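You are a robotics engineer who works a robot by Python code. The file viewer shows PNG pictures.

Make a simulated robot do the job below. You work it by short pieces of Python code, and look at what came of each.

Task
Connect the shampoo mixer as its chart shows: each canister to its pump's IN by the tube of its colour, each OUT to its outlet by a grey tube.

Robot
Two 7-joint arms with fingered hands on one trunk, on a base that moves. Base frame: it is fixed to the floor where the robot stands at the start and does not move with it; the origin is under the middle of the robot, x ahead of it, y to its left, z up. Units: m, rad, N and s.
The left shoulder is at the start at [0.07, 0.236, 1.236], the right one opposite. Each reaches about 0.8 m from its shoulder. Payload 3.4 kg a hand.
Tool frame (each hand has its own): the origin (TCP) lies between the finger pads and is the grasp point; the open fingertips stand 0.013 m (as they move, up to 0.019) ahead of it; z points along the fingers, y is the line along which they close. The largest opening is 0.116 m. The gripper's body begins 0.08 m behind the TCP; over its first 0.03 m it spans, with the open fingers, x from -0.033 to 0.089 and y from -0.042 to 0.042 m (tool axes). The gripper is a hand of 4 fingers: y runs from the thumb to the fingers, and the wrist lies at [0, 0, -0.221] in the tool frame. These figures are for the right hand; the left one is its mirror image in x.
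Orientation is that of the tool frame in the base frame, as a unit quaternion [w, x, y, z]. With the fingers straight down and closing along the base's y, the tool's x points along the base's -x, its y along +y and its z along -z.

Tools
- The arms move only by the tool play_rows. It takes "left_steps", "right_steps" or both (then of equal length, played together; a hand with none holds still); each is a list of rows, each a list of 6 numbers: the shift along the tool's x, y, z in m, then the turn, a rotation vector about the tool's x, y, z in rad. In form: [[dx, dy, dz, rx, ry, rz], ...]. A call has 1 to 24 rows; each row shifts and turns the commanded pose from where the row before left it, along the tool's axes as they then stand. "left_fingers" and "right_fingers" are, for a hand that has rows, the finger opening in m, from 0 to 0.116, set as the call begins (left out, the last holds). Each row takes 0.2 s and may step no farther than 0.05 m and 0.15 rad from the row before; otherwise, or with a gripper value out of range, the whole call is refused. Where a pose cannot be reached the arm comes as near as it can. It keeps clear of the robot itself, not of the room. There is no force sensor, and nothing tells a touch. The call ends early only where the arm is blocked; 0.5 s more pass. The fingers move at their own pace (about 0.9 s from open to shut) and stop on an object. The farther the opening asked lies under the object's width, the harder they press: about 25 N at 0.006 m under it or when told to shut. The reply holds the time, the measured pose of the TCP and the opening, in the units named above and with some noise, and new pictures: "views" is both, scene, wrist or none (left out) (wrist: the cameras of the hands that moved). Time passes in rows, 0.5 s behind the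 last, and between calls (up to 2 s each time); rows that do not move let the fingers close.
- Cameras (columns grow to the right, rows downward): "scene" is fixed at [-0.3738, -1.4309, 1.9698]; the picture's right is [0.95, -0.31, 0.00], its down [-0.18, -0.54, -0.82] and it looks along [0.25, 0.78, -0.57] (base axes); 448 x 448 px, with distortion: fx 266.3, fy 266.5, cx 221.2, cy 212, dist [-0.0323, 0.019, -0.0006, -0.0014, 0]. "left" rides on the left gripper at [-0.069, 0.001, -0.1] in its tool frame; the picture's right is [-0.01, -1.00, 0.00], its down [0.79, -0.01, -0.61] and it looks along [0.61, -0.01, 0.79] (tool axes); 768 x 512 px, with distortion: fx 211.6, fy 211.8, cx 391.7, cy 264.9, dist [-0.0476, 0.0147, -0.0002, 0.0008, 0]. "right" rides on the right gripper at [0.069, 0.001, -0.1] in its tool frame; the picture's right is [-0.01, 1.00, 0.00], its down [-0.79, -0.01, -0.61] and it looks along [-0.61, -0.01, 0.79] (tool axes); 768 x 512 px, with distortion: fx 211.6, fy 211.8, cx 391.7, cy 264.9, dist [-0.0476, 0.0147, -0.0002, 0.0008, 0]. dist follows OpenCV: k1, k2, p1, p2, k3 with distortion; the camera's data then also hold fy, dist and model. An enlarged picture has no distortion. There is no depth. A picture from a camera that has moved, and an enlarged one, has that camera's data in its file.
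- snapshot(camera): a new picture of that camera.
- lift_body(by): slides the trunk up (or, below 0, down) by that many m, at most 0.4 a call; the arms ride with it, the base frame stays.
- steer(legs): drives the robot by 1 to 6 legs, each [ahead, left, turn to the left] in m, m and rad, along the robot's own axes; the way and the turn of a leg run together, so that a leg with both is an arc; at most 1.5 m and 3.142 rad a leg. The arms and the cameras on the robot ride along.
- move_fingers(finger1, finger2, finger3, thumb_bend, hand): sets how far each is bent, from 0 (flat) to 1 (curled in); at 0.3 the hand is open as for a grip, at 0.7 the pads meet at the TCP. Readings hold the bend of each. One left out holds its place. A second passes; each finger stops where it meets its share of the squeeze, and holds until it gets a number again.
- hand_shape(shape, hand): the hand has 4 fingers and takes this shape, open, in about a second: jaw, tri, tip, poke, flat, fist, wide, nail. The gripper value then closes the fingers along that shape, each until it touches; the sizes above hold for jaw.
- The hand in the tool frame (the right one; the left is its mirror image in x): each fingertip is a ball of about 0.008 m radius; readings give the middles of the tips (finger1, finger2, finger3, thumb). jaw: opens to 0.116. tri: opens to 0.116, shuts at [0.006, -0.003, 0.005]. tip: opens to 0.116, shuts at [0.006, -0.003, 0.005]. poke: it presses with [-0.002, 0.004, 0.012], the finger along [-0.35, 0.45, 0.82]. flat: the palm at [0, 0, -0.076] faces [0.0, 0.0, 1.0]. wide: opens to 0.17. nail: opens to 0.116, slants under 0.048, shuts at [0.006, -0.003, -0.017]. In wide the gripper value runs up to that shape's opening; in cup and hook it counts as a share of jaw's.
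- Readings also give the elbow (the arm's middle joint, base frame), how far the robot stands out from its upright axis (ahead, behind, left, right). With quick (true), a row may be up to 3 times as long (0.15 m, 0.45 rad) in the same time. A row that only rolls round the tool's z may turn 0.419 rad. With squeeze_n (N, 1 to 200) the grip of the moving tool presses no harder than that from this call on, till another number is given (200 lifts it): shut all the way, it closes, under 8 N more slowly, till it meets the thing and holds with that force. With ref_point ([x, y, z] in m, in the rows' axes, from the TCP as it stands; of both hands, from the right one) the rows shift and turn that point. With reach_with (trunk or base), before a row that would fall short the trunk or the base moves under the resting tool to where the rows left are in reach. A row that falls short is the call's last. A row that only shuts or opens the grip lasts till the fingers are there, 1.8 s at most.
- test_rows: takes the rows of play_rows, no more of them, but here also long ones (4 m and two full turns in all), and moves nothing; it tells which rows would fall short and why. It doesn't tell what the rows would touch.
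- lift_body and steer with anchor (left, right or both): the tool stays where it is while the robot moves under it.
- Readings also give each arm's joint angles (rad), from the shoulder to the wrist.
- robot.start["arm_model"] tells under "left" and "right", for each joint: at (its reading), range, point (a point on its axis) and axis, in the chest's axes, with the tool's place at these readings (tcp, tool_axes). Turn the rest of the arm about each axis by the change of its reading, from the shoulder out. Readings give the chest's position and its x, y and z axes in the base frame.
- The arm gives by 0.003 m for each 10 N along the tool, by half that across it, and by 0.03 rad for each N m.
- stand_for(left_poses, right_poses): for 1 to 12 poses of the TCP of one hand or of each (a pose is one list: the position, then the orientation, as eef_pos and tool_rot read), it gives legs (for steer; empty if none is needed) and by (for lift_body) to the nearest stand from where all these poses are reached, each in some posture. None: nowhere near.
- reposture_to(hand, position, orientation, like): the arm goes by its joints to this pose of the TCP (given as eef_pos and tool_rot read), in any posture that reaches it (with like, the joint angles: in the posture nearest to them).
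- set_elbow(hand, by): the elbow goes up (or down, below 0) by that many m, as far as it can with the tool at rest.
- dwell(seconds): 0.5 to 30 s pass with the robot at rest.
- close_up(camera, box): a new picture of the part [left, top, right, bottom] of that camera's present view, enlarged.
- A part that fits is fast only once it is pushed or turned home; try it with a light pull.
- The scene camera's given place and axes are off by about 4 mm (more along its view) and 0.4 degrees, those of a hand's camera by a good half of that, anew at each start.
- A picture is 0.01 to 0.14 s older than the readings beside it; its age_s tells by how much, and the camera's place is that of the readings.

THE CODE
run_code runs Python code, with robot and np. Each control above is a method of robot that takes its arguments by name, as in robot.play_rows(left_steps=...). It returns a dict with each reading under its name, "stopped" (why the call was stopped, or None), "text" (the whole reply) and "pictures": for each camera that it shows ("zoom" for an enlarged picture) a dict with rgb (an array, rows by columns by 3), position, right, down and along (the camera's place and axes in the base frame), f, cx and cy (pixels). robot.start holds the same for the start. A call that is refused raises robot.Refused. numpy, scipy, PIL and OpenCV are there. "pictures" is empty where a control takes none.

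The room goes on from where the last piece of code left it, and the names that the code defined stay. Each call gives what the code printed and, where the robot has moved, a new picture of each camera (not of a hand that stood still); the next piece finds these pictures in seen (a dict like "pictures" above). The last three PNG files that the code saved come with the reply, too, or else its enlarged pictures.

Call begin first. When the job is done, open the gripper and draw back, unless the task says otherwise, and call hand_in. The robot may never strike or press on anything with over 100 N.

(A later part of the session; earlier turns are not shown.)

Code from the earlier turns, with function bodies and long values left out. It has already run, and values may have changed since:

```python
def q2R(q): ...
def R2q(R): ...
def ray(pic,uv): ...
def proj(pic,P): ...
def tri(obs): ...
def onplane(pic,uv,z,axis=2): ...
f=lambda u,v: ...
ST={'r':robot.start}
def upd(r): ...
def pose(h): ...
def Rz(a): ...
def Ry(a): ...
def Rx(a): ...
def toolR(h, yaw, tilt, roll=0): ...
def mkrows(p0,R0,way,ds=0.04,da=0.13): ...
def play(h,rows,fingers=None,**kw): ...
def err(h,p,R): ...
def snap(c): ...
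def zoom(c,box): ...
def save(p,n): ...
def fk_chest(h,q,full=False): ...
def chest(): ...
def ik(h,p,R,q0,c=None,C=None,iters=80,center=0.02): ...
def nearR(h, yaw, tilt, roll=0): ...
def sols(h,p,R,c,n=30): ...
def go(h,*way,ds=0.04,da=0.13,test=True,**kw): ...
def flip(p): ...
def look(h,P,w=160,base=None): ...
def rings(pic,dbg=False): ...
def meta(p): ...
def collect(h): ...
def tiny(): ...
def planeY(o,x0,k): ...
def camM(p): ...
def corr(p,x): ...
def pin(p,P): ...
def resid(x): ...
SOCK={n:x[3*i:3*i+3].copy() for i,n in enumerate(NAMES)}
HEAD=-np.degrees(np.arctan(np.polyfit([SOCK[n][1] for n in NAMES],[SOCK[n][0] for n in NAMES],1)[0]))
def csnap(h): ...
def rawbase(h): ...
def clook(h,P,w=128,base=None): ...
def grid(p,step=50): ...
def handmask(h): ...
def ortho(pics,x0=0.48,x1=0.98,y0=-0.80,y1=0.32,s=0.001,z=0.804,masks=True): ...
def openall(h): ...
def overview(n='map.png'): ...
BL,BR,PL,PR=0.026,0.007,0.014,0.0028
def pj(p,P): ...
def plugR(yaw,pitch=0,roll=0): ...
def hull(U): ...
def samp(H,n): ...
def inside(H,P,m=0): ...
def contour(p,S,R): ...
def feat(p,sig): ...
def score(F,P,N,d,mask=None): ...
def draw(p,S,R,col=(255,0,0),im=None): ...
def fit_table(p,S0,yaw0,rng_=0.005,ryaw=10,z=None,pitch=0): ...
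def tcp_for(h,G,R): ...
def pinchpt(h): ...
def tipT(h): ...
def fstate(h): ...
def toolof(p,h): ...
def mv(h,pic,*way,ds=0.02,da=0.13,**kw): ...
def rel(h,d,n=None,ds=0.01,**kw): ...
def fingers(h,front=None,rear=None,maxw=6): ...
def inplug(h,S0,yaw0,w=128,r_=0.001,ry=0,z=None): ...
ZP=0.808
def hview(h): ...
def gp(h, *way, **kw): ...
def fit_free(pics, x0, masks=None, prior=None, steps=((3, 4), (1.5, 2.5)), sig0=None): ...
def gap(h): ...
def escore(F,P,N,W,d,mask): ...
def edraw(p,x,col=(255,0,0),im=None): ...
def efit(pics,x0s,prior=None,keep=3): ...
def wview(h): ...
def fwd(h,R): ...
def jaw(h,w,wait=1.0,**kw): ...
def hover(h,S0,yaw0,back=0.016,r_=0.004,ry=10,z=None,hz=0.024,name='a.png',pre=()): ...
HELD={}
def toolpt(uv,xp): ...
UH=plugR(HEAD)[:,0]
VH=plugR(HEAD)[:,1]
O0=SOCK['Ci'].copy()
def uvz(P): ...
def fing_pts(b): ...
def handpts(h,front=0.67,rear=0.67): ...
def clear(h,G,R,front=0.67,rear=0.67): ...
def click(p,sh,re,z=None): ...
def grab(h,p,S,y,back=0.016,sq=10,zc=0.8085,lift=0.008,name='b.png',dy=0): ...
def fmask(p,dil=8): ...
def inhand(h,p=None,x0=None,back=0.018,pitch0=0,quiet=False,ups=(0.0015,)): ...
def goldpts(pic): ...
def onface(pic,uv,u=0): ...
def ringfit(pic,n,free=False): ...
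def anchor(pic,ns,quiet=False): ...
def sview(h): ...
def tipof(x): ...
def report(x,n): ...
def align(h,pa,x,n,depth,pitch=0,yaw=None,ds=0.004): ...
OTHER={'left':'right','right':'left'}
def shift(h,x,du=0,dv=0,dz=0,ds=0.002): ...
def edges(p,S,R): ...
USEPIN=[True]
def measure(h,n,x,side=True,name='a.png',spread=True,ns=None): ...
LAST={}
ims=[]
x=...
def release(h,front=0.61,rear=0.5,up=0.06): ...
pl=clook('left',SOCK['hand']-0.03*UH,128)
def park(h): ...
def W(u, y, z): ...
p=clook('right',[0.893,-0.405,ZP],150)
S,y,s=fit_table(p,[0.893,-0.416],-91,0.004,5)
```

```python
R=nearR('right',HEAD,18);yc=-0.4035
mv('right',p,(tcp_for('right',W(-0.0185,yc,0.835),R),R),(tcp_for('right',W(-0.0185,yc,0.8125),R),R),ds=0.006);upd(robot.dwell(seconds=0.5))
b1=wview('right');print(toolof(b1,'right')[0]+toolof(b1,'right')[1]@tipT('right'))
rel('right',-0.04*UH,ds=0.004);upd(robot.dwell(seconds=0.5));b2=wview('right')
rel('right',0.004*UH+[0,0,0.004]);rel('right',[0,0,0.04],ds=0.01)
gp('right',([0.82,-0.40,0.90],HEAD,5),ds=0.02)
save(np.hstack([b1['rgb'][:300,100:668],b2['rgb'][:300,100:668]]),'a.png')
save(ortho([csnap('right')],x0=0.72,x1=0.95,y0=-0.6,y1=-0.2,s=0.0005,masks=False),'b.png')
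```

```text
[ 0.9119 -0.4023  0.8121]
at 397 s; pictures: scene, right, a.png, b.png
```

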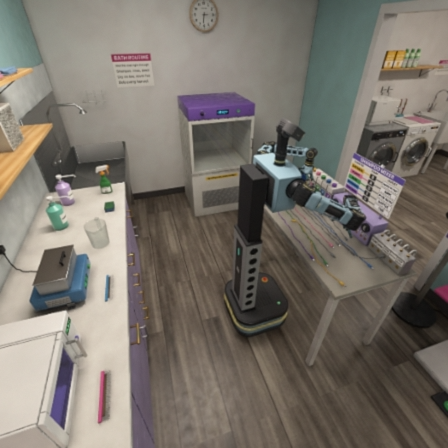

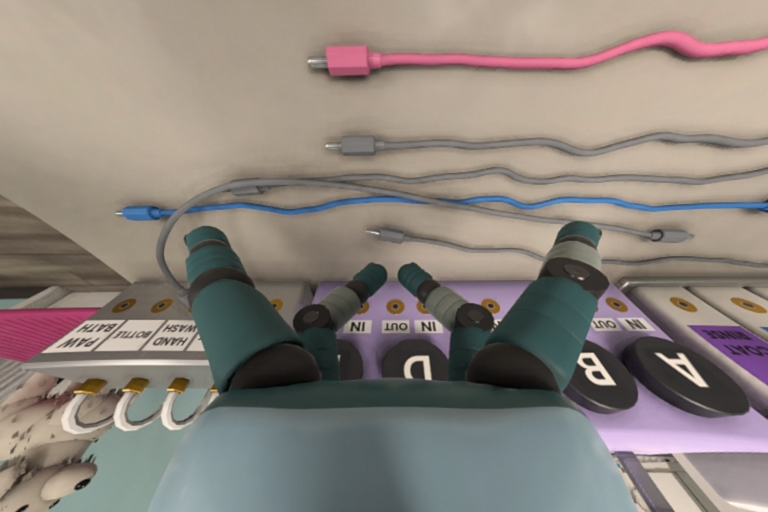

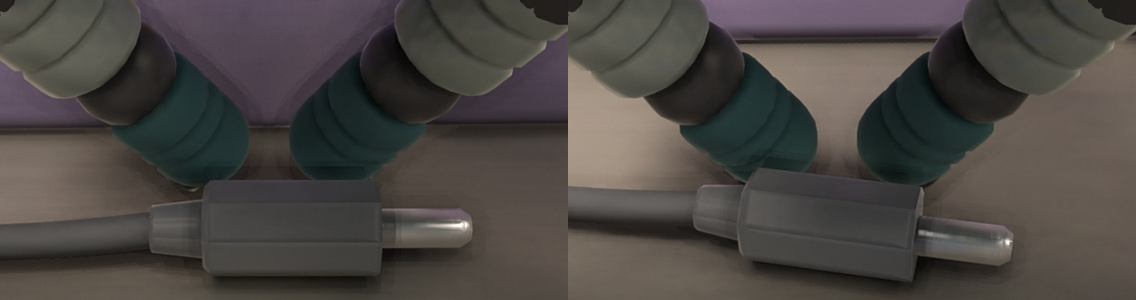

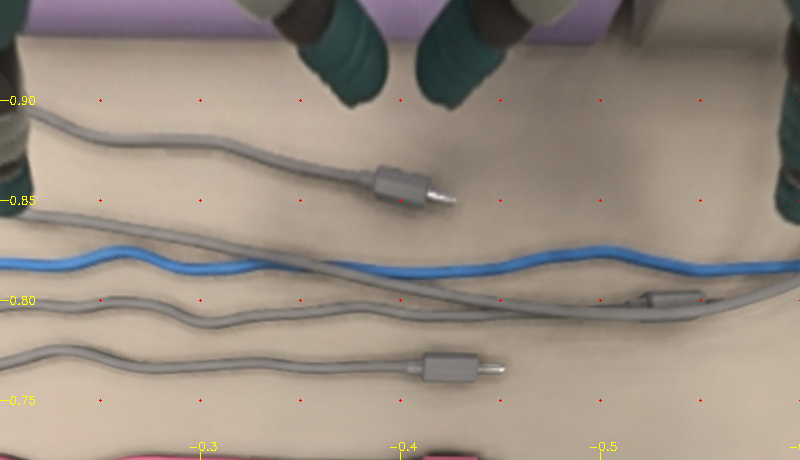

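```python
S0=np.array([0.854,-0.414,ZP]);yw=-101
for hy in (-101,-98,-95):
    for dz in (0,0.024,0.06):
        print(hy,dz,clear('right',S0-0.017*plugR(yw)[:,0]+[0,0,dz],nearR('right',hy,0),0.61,0.64))
```

```text
-101 0 ('pump', np.float64(0.0058))
-101 0.024 ('pump', np.float64(0.001))
-101 0.06 ('pump', np.float64(-0.0047))
-98 0 ('pump', np.float64(0.0079))
-98 0.024 ('pump', np.float64(0.0028))
-98 0.06 ('pump', np.float64(-0.0031))
-95 0 ('pump', np.float64(0.0102))
-95 0.024 ('pump', np.float64(0.0047))
-95 0.06 ('pump', np.float64(-0.0013))
at 397 s; pictures: none, as the robot has not moved
```

```python
fingers('right',0.61,0.635)
G=S0-0.017*plugR(yw)[:,0]
gp('right',([0.81,-0.40,0.88],-60,0),([0.81,-0.40,0.87],-97,0),(G+[-0.008,0,0.024],-97,0),ds=0.015);upd(robot.dwell(seconds=0.5))
p=clook('right',G,150);S,y,s=fit_table(p,S0,yw,0.003,5);print(S,y,s);save(draw(p,S,plugR(y)),'a.png')
```

```text
[ 0.8542 -0.4135  0.808 ] -103.7752690884923 0.41254568099975586
at 406 s; pictures: scene, right, a.png
```

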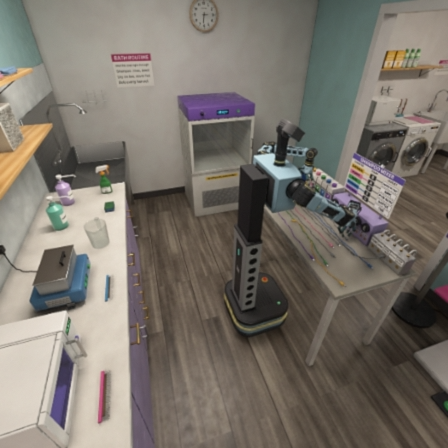

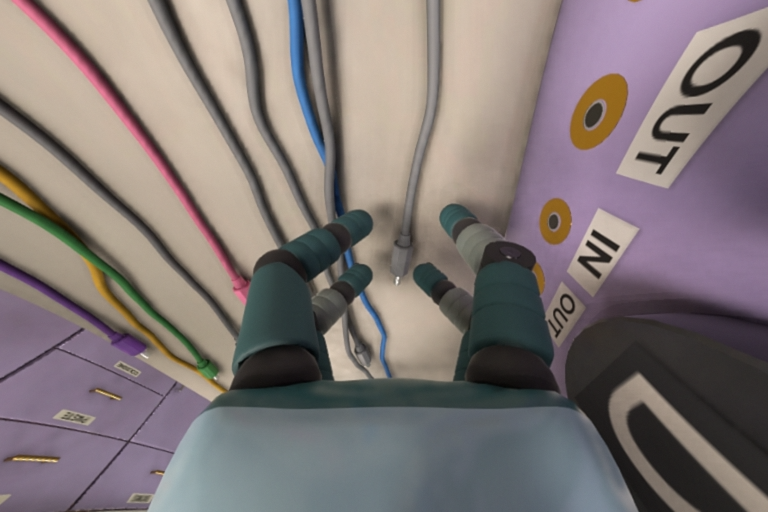

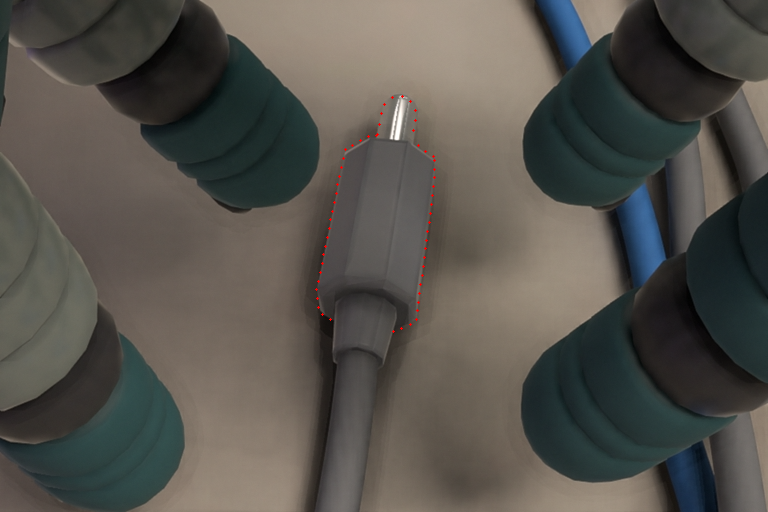

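```python
fstate('right');fingers('right',0.61,0.635);fstate('right');tiny()
```

```text
right bend [0.5, 0.61, 0.61, 0.63] tips [[0.0194, 0.0344, 0.0109], [-0.0188, 0.0209, 0.0043], [-0.019, -0.0211, 0.0052], [0.0189, -0.0179, 0.005]]
right bend [0.62, 0.61, 0.61, 0.63] tips [[0.0186, 0.0192, 0.0046], [-0.0188, 0.0209, 0.0043], [-0.019, -0.0211, 0.0052], [0.0189, -0.0179, 0.005]]
at 410 s; pictures: scene, right, t.png
```

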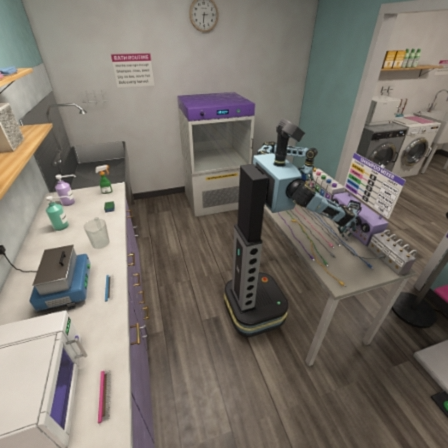

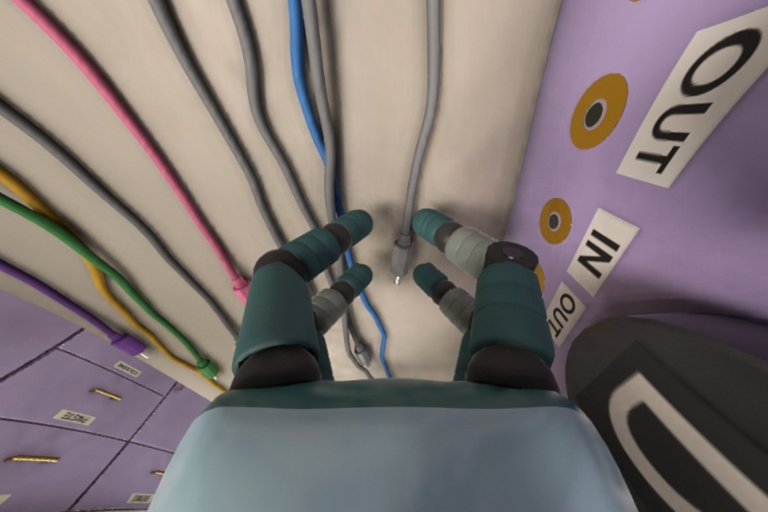

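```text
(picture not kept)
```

```python
_fingers=fingers
def fingers(h,front=None,rear=None,ensure=True):
    for k in range(4):
        r=_fingers(h,front,rear);b=r[h+'_bend']
        bad=(front is not None and max(abs(b[1]-front),abs(b[2]-front))>0.021) or (rear is not None and max(abs(b[0]-rear),abs(b[3]-rear))>0.021)
        if not(ensure and bad): break
    return r
def grab(h,p,S,y,back=0.016,sq=10,zc=0.808,lift=0.008,name='b.png',dy=0,away=0):
    R=nearR(h,y+dy,0);ax=plugR(y)[:,0];G=S-back*ax;G[2]=zc
    pt,Rt=toolof(p,h);z0=(pt+Rt@tipT(h))[2]
    mv(h,p,(tcp_for(h,[G[0],G[1],min(z0,zc+0.019)],R),R),(tcp_for(h,G,R),R),ds=0.005);upd(robot.dwell(seconds=0.5))
    b1=wview(h);z1=toolof(b1,h)[0][2]
    jaw(h,0.0,squeeze_n=sq);b2=wview(h);z2=toolof(b2,h)[0][2];fstate(h)
    rel(h,np.array([0,0,lift])-away*UH,ds=0.004);upd(robot.dwell(seconds=0.5));b3=wview(h);fstate(h);print('tcp z',round(z1,4),round(z2,4),'gap',round(gap(h),4))
    HELD[h]=dict(back=back)
    if name: save(np.hstack([b['rgb'][:,224:544] for b in (b1,b2,b3)]),name)
grab('right',p,S,y,back=0.017,dy=2,lift=0.01,away=0.008)
```

```text
right bend [0.69, 0.66, 0.68, 0.7] tips [[0.0181, 0.0082, 0.0052], [-0.0195, 0.0127, 0.0045], [-0.0184, -0.0113, 0.0042], [0.0178, -0.0072, 0.0061]]
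right bend [0.69, 0.67, 0.68, 0.7] tips [[0.0181, 0.0082, 0.0052], [-0.0195, 0.0127, 0.0045], [-0.0184, -0.0113, 0.0042], [0.0178, -0.0072, 0.0061]]
tcp z 0.8147 0.8142 gap 0.024
at 418 s; pictures: scene, right, b.png
```

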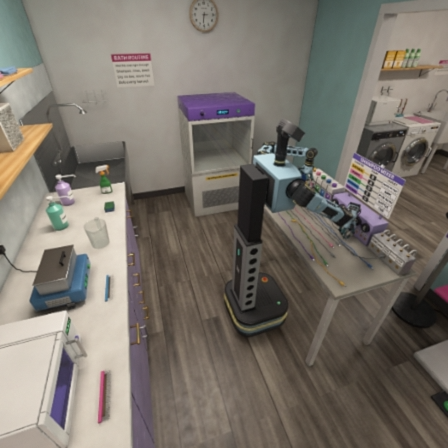

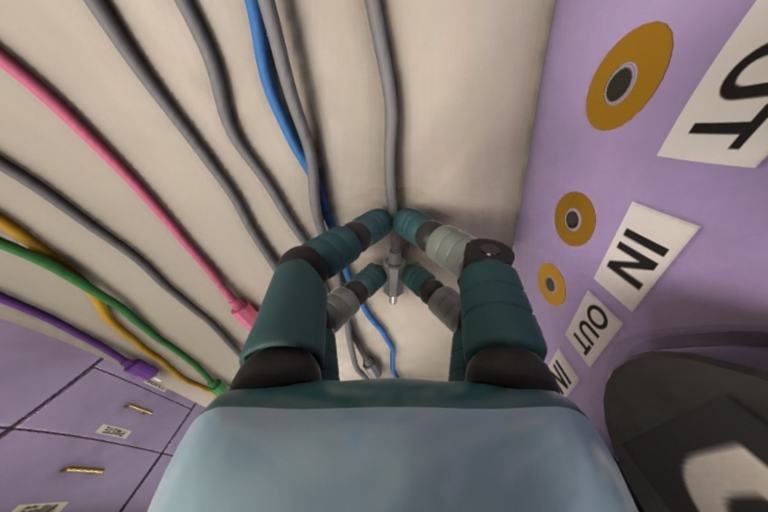

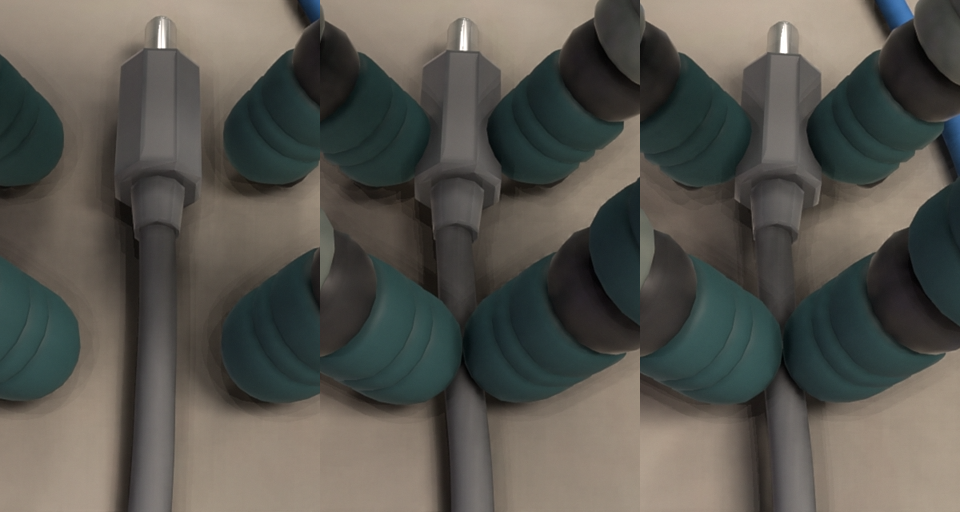

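```python
def carry(h,way,name='a.png',ds=0.008,da=0.06):
    ims=[];ok=True
    for w in way:
        c_=clear(h,w[0],nearR(h,w[1],w[2]))
        if c_[1]<0.004: raise RuntimeError(str((w,c_)))
    for w in way:
        gp(h,w,ds=ds,da=da);t=np.array(ST['r'][h+'_fingertips']);print('gaps %.4f %.4f'%(t[1,1]-t[2,1],t[0,1]-t[3,1]),end=' | ');ims.append(wview(h))
        if gap(h)<0.0205: print('LOST');ok=False;break
    print()
    if name: save(np.hstack([b['rgb'][:,254:514] for b in ims]),name)
    return ok
ok=carry('right',[([0.838,-0.46,0.825],-95,0),([0.835,-0.53,0.838],-80,0),([0.845,-0.575,0.845],-45,0),([0.865,-0.591,0.847],HEAD,2)])
```

```text
gaps 0.0240 0.0154 | gaps 0.0240 0.0154 | gaps 0.0240 0.0143 | go err (array([-0.0031, -0.0002,  0.0018]), array([0.0188, 0.2811, 0.22  ]))
gaps 0.0134 0.0160 | LOST
at 429 s; pictures: scene, right, a.png
```

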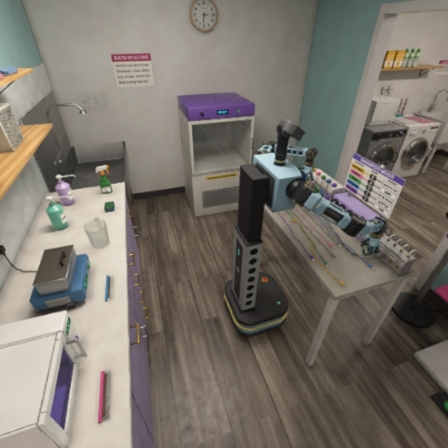

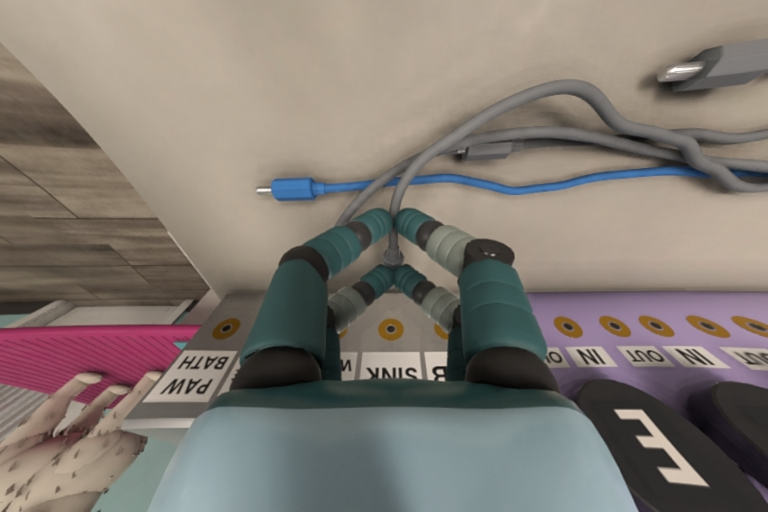

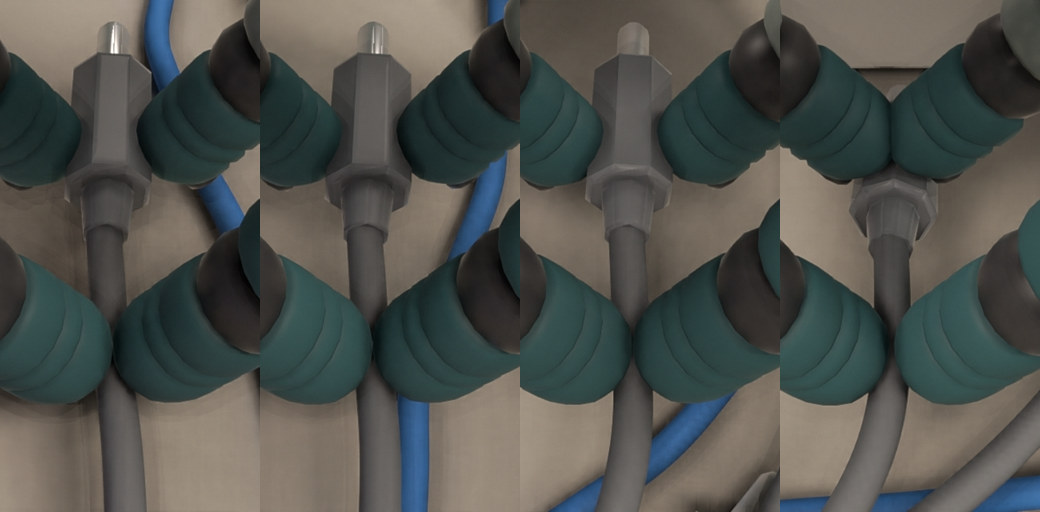

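```python
go('left',([0.76,-0.25,0.98],nearR('left',-50,15)),([0.79,-0.39,0.89],nearR('left',-75,25)))
s0=clook('left',pinchpt('right'),128)
fingers('right',front=0.60,ensure=False);fstate('right')
s1=clook('left',pinchpt('right'),128);b1=wview('right')
save(np.hstack([s0['rgb'][:,200:600],s1['rgb'][:,200:600],b1['rgb'][:,224:544]]),'a.png')
```

```text
go err (array([-0.0001, -0.0001,  0.0031]), array([-0.2216,  0.034 ,  0.3008]))
right bend [0.69, 0.6, 0.6, 0.7] tips [[0.0181, 0.0082, 0.0052], [-0.0189, 0.0218, 0.0037], [-0.0185, -0.0223, 0.0051], [0.0186, -0.007, 0.0074]]
at 436 s; pictures: scene, left, a.png
```

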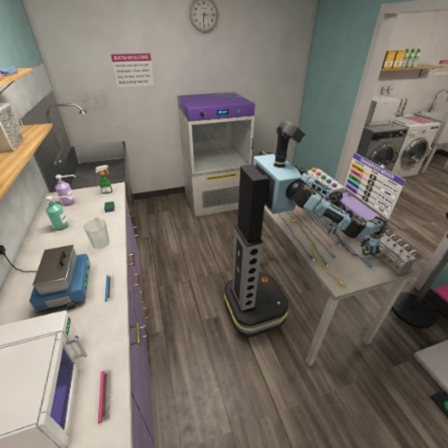

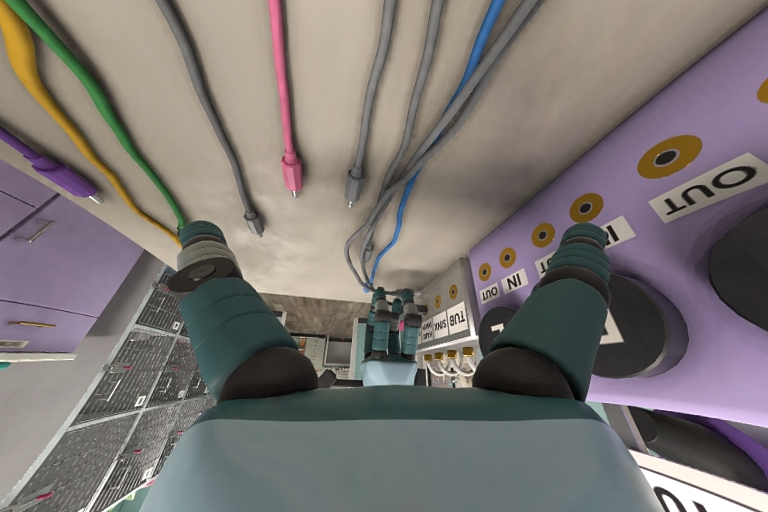

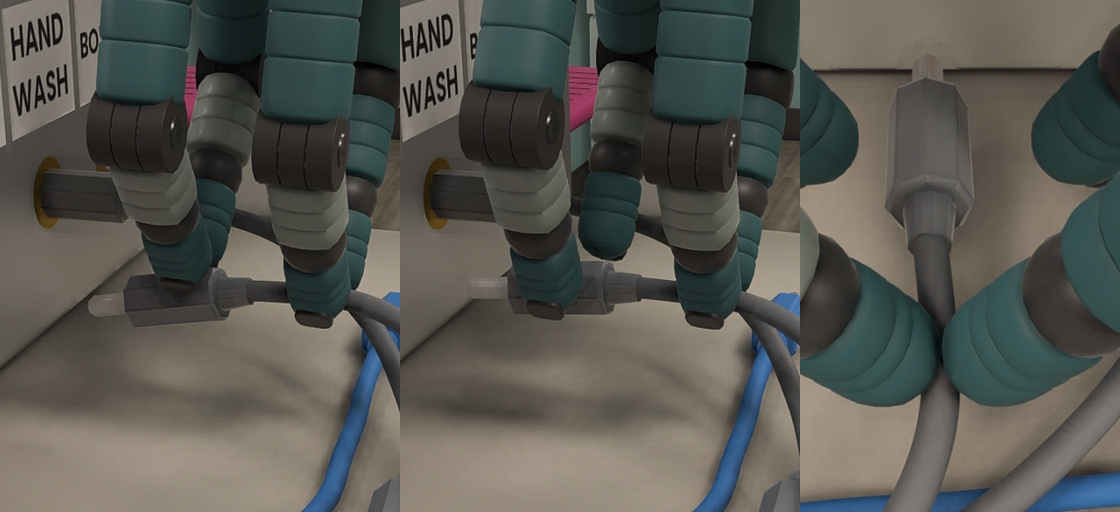

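```python
def first(h,n,back=0.017,drop=(0.0015,),pitches=(-8,-3,2),yaws=(-10,-5,0,5,10),lats=(-0.002,0,0.002),side=True,name='a.png',ns=None):
    USEPIN[0]=True
    pa=anchor(sview(h),[n],True);pics=[pa]
    if side: pics.append(anchor(clook(OTHER[h],SOCK[n]-0.035*UH,128),[n]+list(ns or []),True))
    pt,Rt=toolof(pa,h);G=pt+Rt@tipT(h);fw=fwd(h,Rt);yaw=np.degrees(np.arctan2(fw[1],fw[0]));hp=np.degrees(np.arcsin(fw[2]));x0s=[]
    for dy in yaws:
        for pi in pitches:
            for bk in back+np.array([-4,-2,0,2,4])*1e-3:
                for dl in lats:
                    for dr in drop:
                        for ro in (-12,8):
                            x0s.append(np.r_[G+plugR(yaw+dy,hp+pi)@[bk,dl,-dr],yaw+dy,hp+pi,ro])
    x,s=efit(pics,x0s);report(x,n);d=plugR(*x[3:5]).T@(G-x[:3])
    print('rel. hand: yaw %.1f pitch %.1f | pinch back %.1f side %.1f above axis %.1f mm, score %.3f'%(x[3]-yaw,x[4]-hp,-d[0]*1e3,d[1]*1e3,d[2]*1e3,s))
    ims=[edraw(pa,x)[:,224:544]]
    if side: ims+=[edraw(pics[1],x)[:,200:560],pics[1]['rgb'][:,200:560]]
    LAST['im']=np.hstack(ims);LAST['pics']=pics
    if name: save(LAST['im'],name)
    return x,pa
x,pa=first('right','sink',drop=(0.004,0.006,0.008),pitches=(-12,-7,-2),yaws=(-5,0,5),ns=['tub'])
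```

```text
tip depth -32.7 left 5.7 up -8.8 mm; yaw err 1.3 pitch -6.2 roll -26
rel. hand: yaw 1.0 pitch -8.0 | pinch back 17.9 side -4.1 above axis 7.5 mm, score 0.342
at 436 s; pictures: a.png
```

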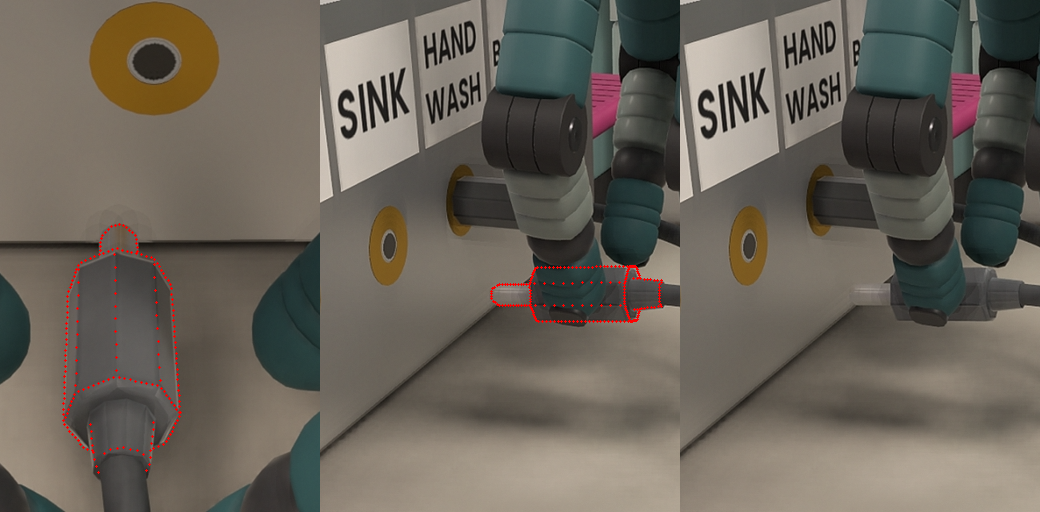

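```python
def correct(h,n,x,to,side=True,ns=None,name='a.png',spread=False):
    d=uvz(tipof(x))[0]-uvz(SOCK[n])[0]
    x=shift(h,x,to-d[0],-d[1],-d[2]);return measure(h,n,x,side=side,name=name,spread=spread,ns=ns)
x=align('right',pa,x,'sink',-0.006)
x,pa=measure('right','sink',x,ns=['tub'],name=None);i1=LAST['im']
x,pa=correct('right','sink',x,-0.002,ns=['tub'],name=None);save(np.hstack([i1,LAST['im']]),'a.png')
```

```text
clear ('outlet', np.float64(0.0296))
tip depth -5.9 left -0.2 up -2.8 mm; yaw err -0.1 pitch -1.6 roll -23
tip depth -2.0 left 1.0 up 1.1 mm; yaw err 0.3 pitch -1.1 roll -25
at 440 s; pictures: scene, right, a.png
```

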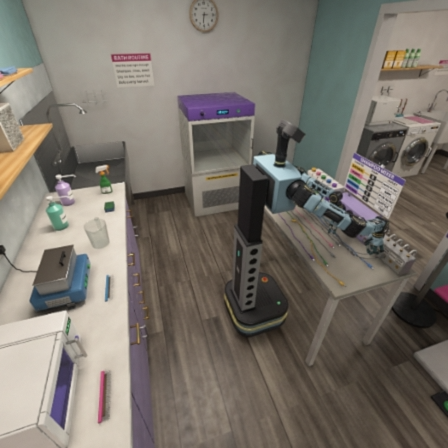

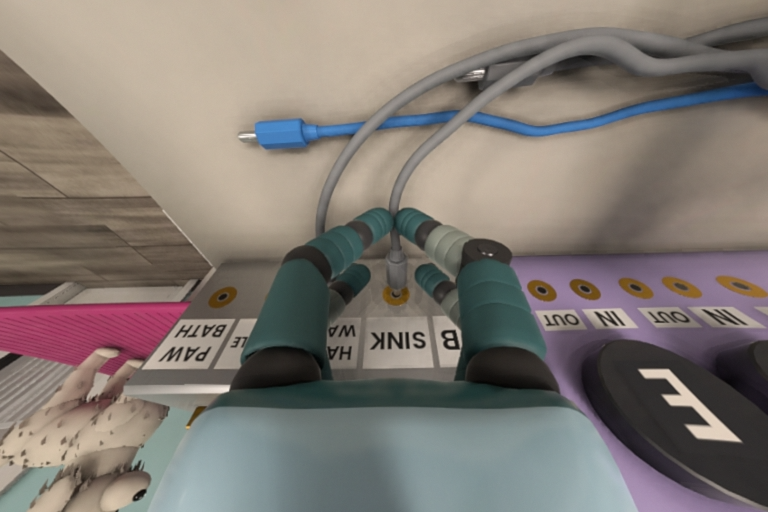

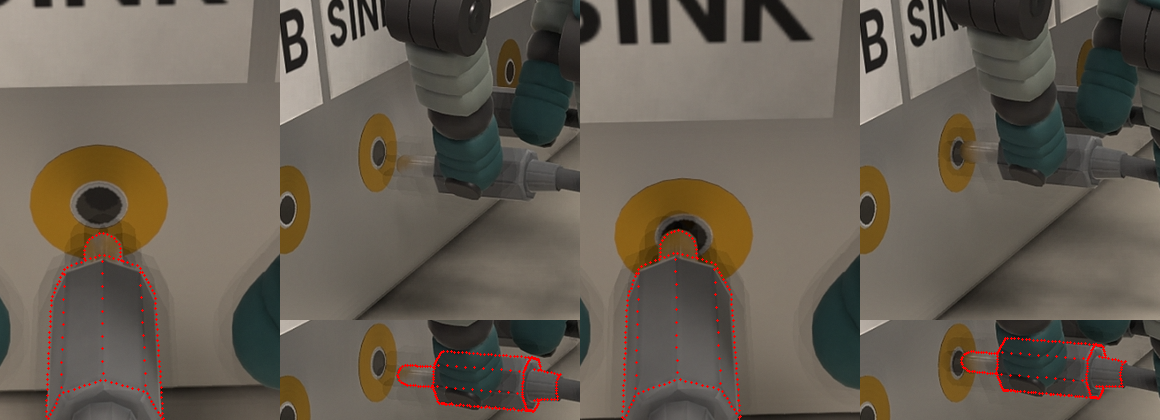

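```python
x=shift('right',x,0.001,-0.0007,-0.0008);x=shift('right',x,0.005)
x,pa=measure('right','sink',x,ns=['tub'],name=None);i1=LAST['im']
x=shift('right',x,0.005)
x,pa=measure('right','sink',x,ns=['tub'],name=None);save(np.hstack([i1,LAST['im']]),'a.png')
def relhand(h,pa,x):
    pt,Rt=toolof(pa,h);G=pt+Rt@tipT(h);d=plugR(*x[3:5]).T@(G-x[:3]);fw=fwd(h,Rt)
    print('pinch back %.1f side %.1f above axis %.1f; hand tilt %.1f yaw %.1f'%(-d[0]*1e3,d[1]*1e3,d[2]*1e3,np.degrees(np.arcsin(fw[2])),np.degrees(np.arctan2(fw[1],fw[0]))),clear(h,G,Rt));return d
relhand('right',pa,x)
```

```text
tip depth 3.2 left 0.4 up 0.3 mm; yaw err 1.4 pitch -1.4 roll -23
tip depth 8.2 left 0.2 up -0.2 mm; yaw err -0.6 pitch -3.5 roll -26
pinch back 17.4 side -5.0 above axis 7.3; hand tilt 7.7 yaw -2.0 ('outlet', np.float64(0.0145))
at 444 s; pictures: scene, right, a.png
```

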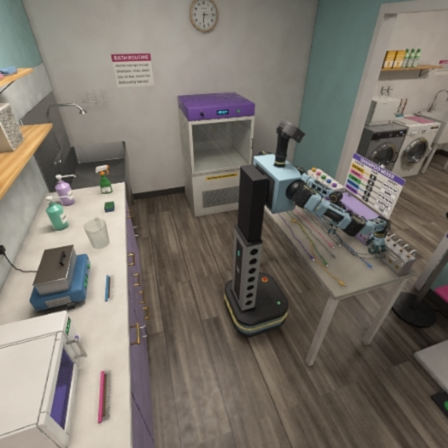

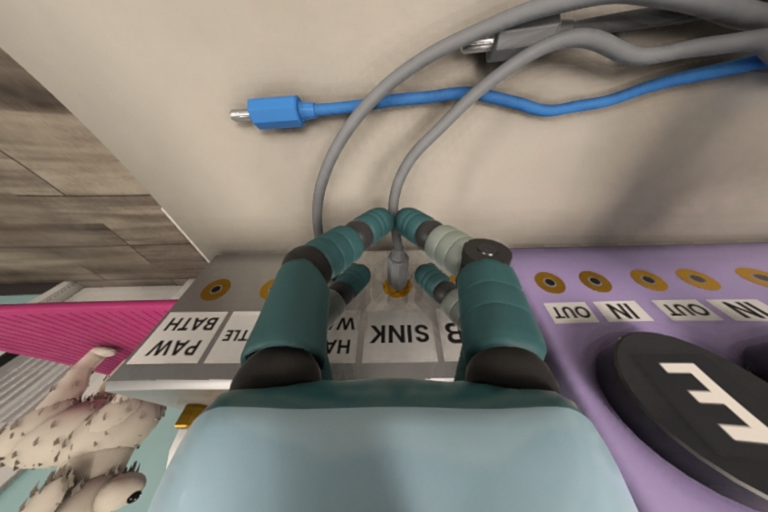

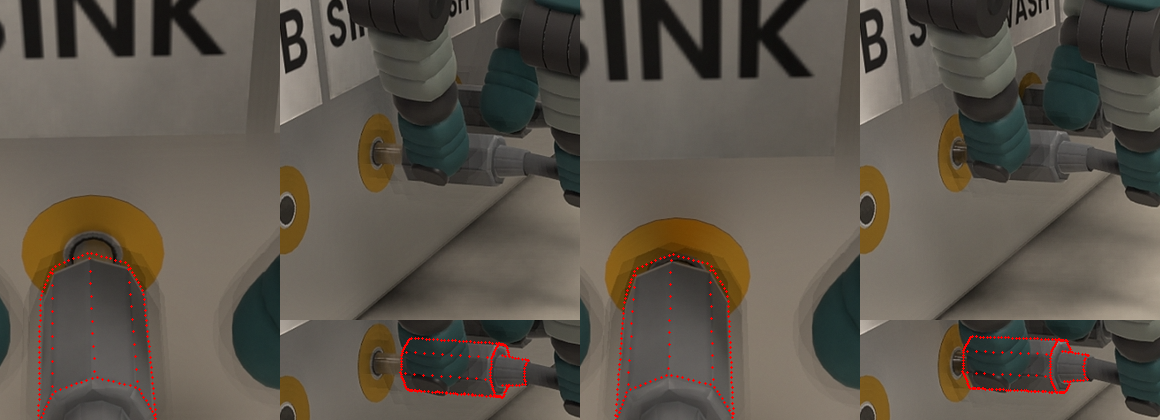

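```python
ims=[]
for du in (0.004,0.003):
    x=shift('right',x,du);x,pa=measure('right','sink',x,ns=['tub'],name=None);ims.append(LAST['im']);relhand('right',pa,x)
save(np.hstack(ims),'a.png');save(wview('right')['rgb'][:,184:584],'b.png')
```

```text
tip depth 8.3 left 0.3 up -1.2 mm; yaw err -1.8 pitch -7.6 roll -28
pinch back 14.7 side -5.7 above axis 5.3; hand tilt 7.6 yaw -1.9 ('outlet', np.float64(0.0114))
tip depth 8.3 left 0.2 up -1.8 mm; yaw err -2.5 pitch -10.5 roll -30
pinch back 13.9 side -6.4 above axis 5.5; hand tilt 7.5 yaw -1.9 ('outlet', np.float64(0.0102))
at 446 s; pictures: scene, right, a.png, b.png
```

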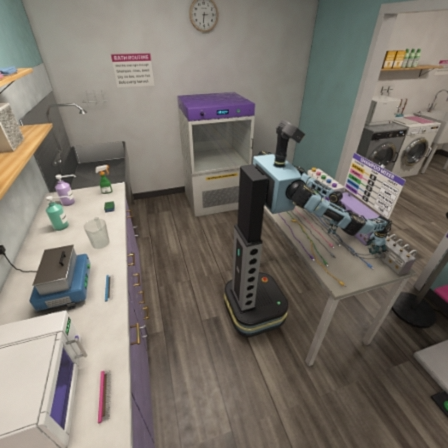

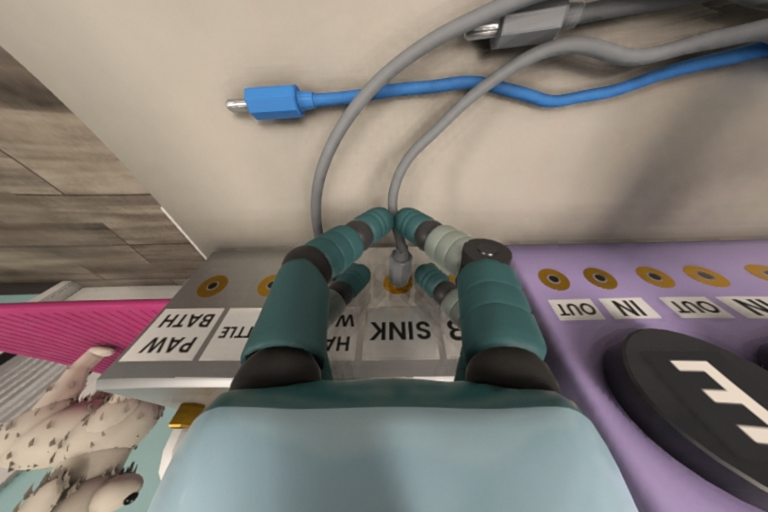

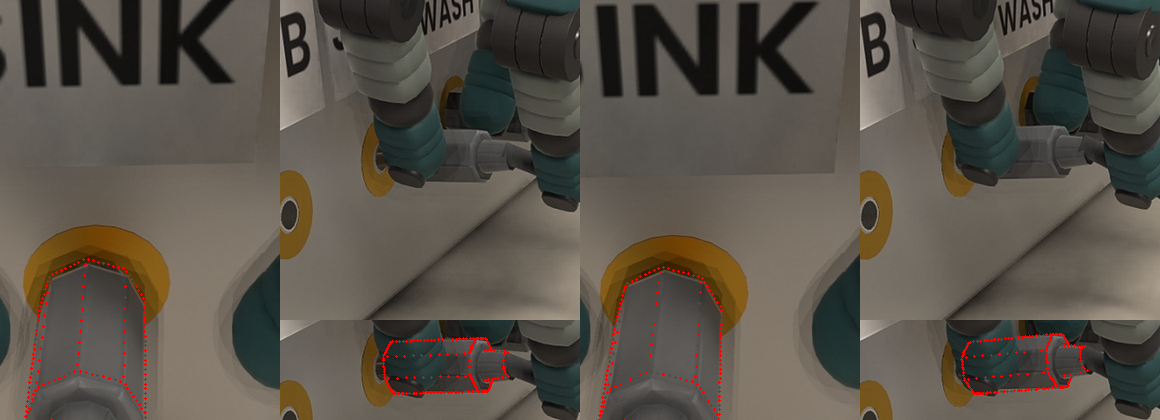

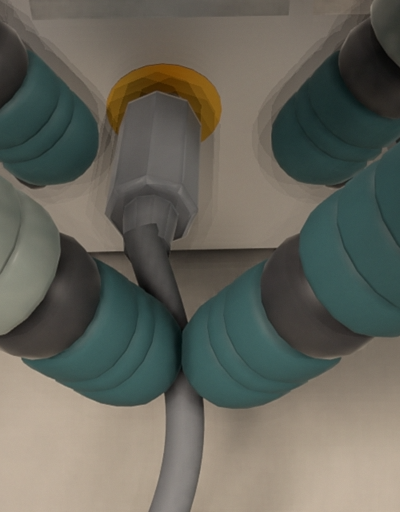

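```python
def turn(h,pivot,dtilt=0,dyaw=0,d=(0,0,0),da=0.04,ds=0.003):
    # pivot in tool axes; dtilt>0 leans the fingers forward
    p0,R0=pose(h);fw=fwd(h,R0);yaw=np.degrees(np.arctan2(fw[1],fw[0]))
    D=Rz(yaw+dyaw)@Ry(-dtilt)@Rz(-yaw);R1=D@R0;n=max(1,int(np.ceil(max(np.radians(np.hypot(dtilt,dyaw))/da,np.linalg.norm(d)/ds))))
    way=[]
    for i in range(1,n+1):
        Ri=Rz(yaw+dyaw*i/n)@Ry(-dtilt*i/n)@Rz(-yaw)@R0;way.append((p0+R0@pivot-Ri@pivot+np.array(d)*i/n,Ri))
    play(h,mkrows(p0,R0,way,0.04,0.14));upd(robot.dwell(seconds=0.5))
def rearT(h): return tipT(h)*[-1,1,1]
shift('right',x,-0.006)
turn('right',rearT('right'),dtilt=-4,dyaw=3,d=0.002*VH+[0,0,-0.004])
x[3:5]=HEAD,0;x[:3]=SOCK['sink']-0.006*UH
x,pa=measure('right','sink',x,ns=['tub']);relhand('right',pa,x)
```

```text
tip depth 7.5 left -0.0 up 1.5 mm; yaw err -2.0 pitch -0.6 roll -32
pinch back 14.8 side -1.6 above axis 0.1; hand tilt 3.8 yaw 0.7 ('outlet', np.float64(0.0106))
at 450 s; pictures: scene, right, a.png
```

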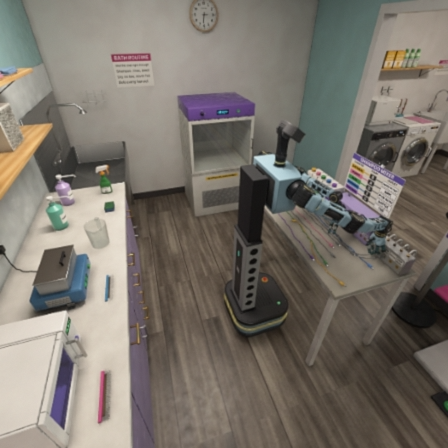

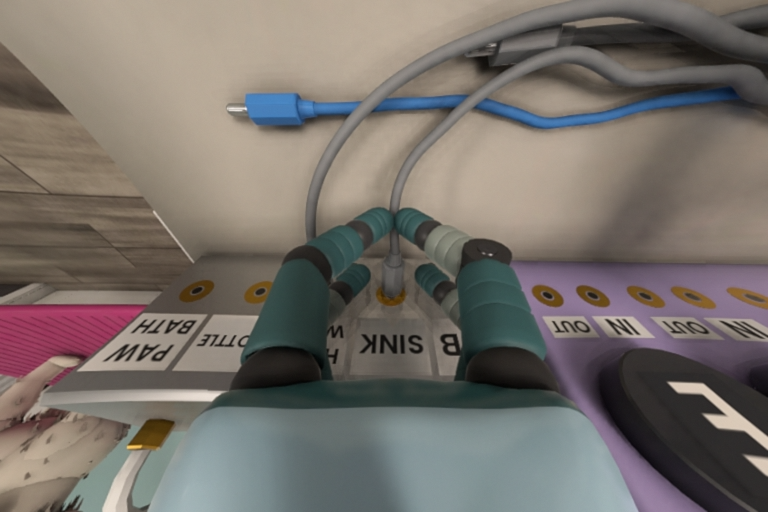

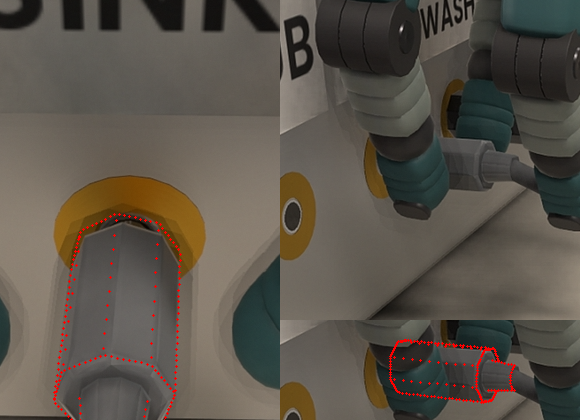

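```python
jaw('right',0.0,squeeze_n=10);fstate('right')
ims=[]
x,pa=measure('right','sink',x,ns=['tub'],name=None);ims.append(LAST['im']);relhand('right',pa,x)
for du in (0.005,0.004):
    x=shift('right',x,du);x,pa=measure('right','sink',x,ns=['tub'],name=None);ims.append(LAST['im']);relhand('right',pa,x);print(gap('right'))
save(np.hstack(ims),'a.png')
```

```text
right bend [0.68, 0.67, 0.67, 0.7] tips [[0.0192, 0.01, 0.0059], [-0.0195, 0.0127, 0.0038], [-0.0186, -0.0112, 0.0038], [0.0188, -0.0057, 0.0062]]
tip depth 8.1 left 0.1 up 0.9 mm; yaw err -1.5 pitch -1.2 roll -27
pinch back 15.3 side -1.9 above axis 0.4; hand tilt 3.8 yaw 0.6 ('outlet', np.float64(0.0107))
tip depth 14.7 left 2.1 up -1.5 mm; yaw err -1.4 pitch -10.1 roll -3
pinch back 19.6 side -4.1 above axis -3.2; hand tilt 3.6 yaw 0.7 ('outlet', np.float64(0.0082))
0.023899999999999998
tip depth 14.7 left 1.0 up -2.4 mm; yaw err -2.2 pitch -13.3 roll 8
pinch back 16.3 side -3.7 above axis -3.2; hand tilt 3.7 yaw 0.6 ('outlet', np.float64(0.005))
0.023899999999999998
at 455 s; pictures: scene, right, a.png
```

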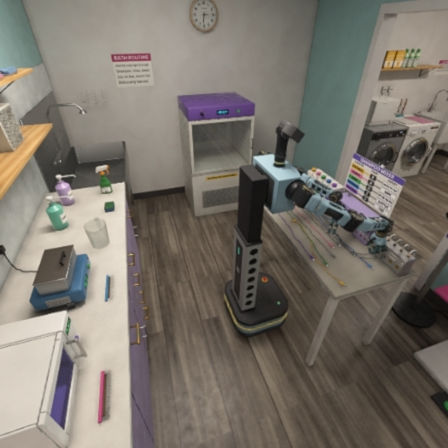

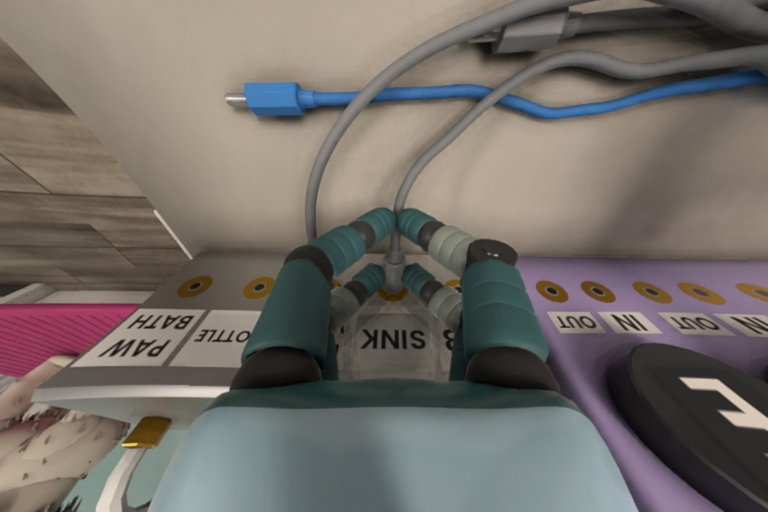

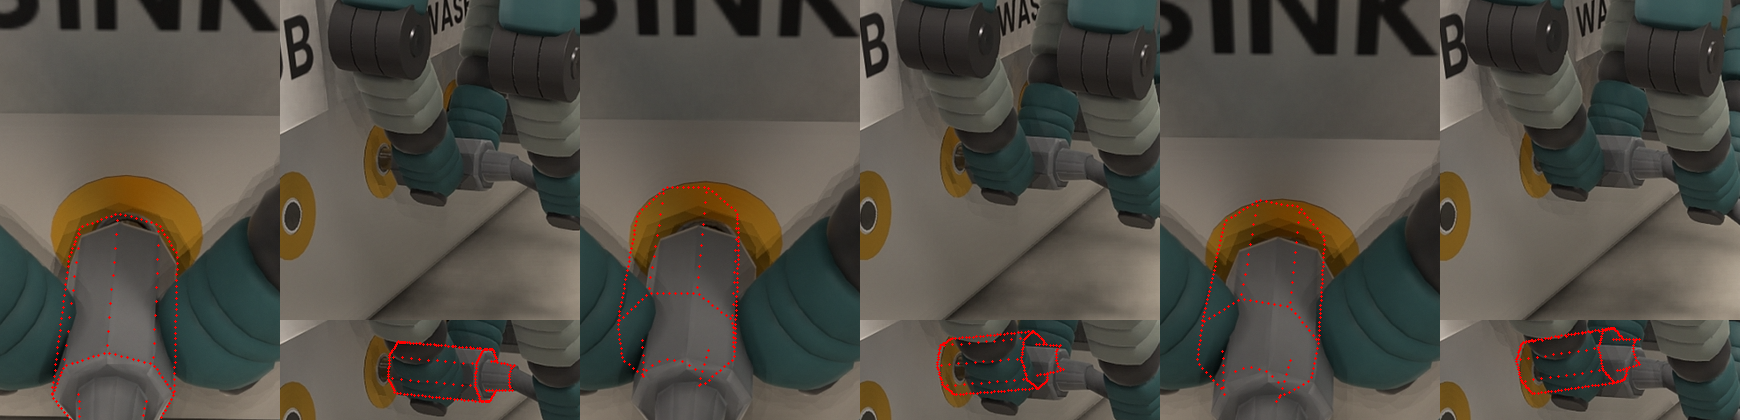

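```python
def seated_fit(h,n,side=True,ns=None,name=None,drange=(0.003,0.0165),roll=None):
    # plug whose pin is in the bore: search depth, yaw, pitch, roll with the axis through the mouth
    USEPIN[0]=False
    pa=anchor(sview(h),[n],True);pics=[pa]
    if side: pics.append(anchor(clook(OTHER[h],SOCK[n]-0.02*UH,128),[n]+list(ns or []),True))
    x0s=[]
    for d in np.arange(drange[0],drange[1],0.0012):
        for dy in (-6,-3,0,3,6):
            for pi in (-8,-4,0,4,8):
                for ro in ((-15,0,15) if roll is None else (roll,)):
                    a=plugR(HEAD+dy,pi)[:,0];x0s.append(np.r_[SOCK[n]+(d-PL)*a,HEAD+dy,pi,ro])
    def prior(x):
        a=plugR(*x[3:5])[:,0];t=(0.003-uvz(x[:3])[0,0])/(a@UH);m=uvz(x[:3]+t*a)[0]-uvz(SOCK[n])[0]
        return 0.004*((m[1]**2+m[2]**2)/0.001**2)+0.002*((x[4]/8)**2+((x[3]-HEAD)/8)**2)
    x,s=efit(pics,x0s,prior,keep=3);report(x,n)
    ims=[edraw(pa,x)[60:480,244:524]]
    if side: ims+=[np.vstack([pics[1]['rgb'][156:366,220:520],edraw(pics[1],x)[156:366,220:520]])]
    LAST['im']=np.hstack(ims);LAST['pics']=pics;USEPIN[0]=True
    if name: save(LAST['im'],name)
    return x,pa
shift('right',x,-0.005)
fingers('right',0.62,0.66,ensure=False);fstate('right')
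x,pa=seated_fit('right','sink',ns=['tub'],name='a.png');relhand('right',pa,x);save(wview('right')['rgb'][:,184:584],'b.png')
```

```text
right bend [0.66, 0.62, 0.62, 0.67] tips [[0.0192, 0.0141, 0.0049], [-0.0189, 0.02, 0.0052], [-0.0189, -0.0193, 0.0048], [0.0188, -0.0137, 0.0059]]
tip depth 18.5 left -0.8 up -1.1 mm; yaw err -2.4 pitch -2.9 roll 13
pinch back 22.6 side -1.1 above axis 1.5; hand tilt 3.8 yaw 0.7 ('outlet', np.float64(0.0074))
at 459 s; pictures: scene, right, a.png, b.png
```

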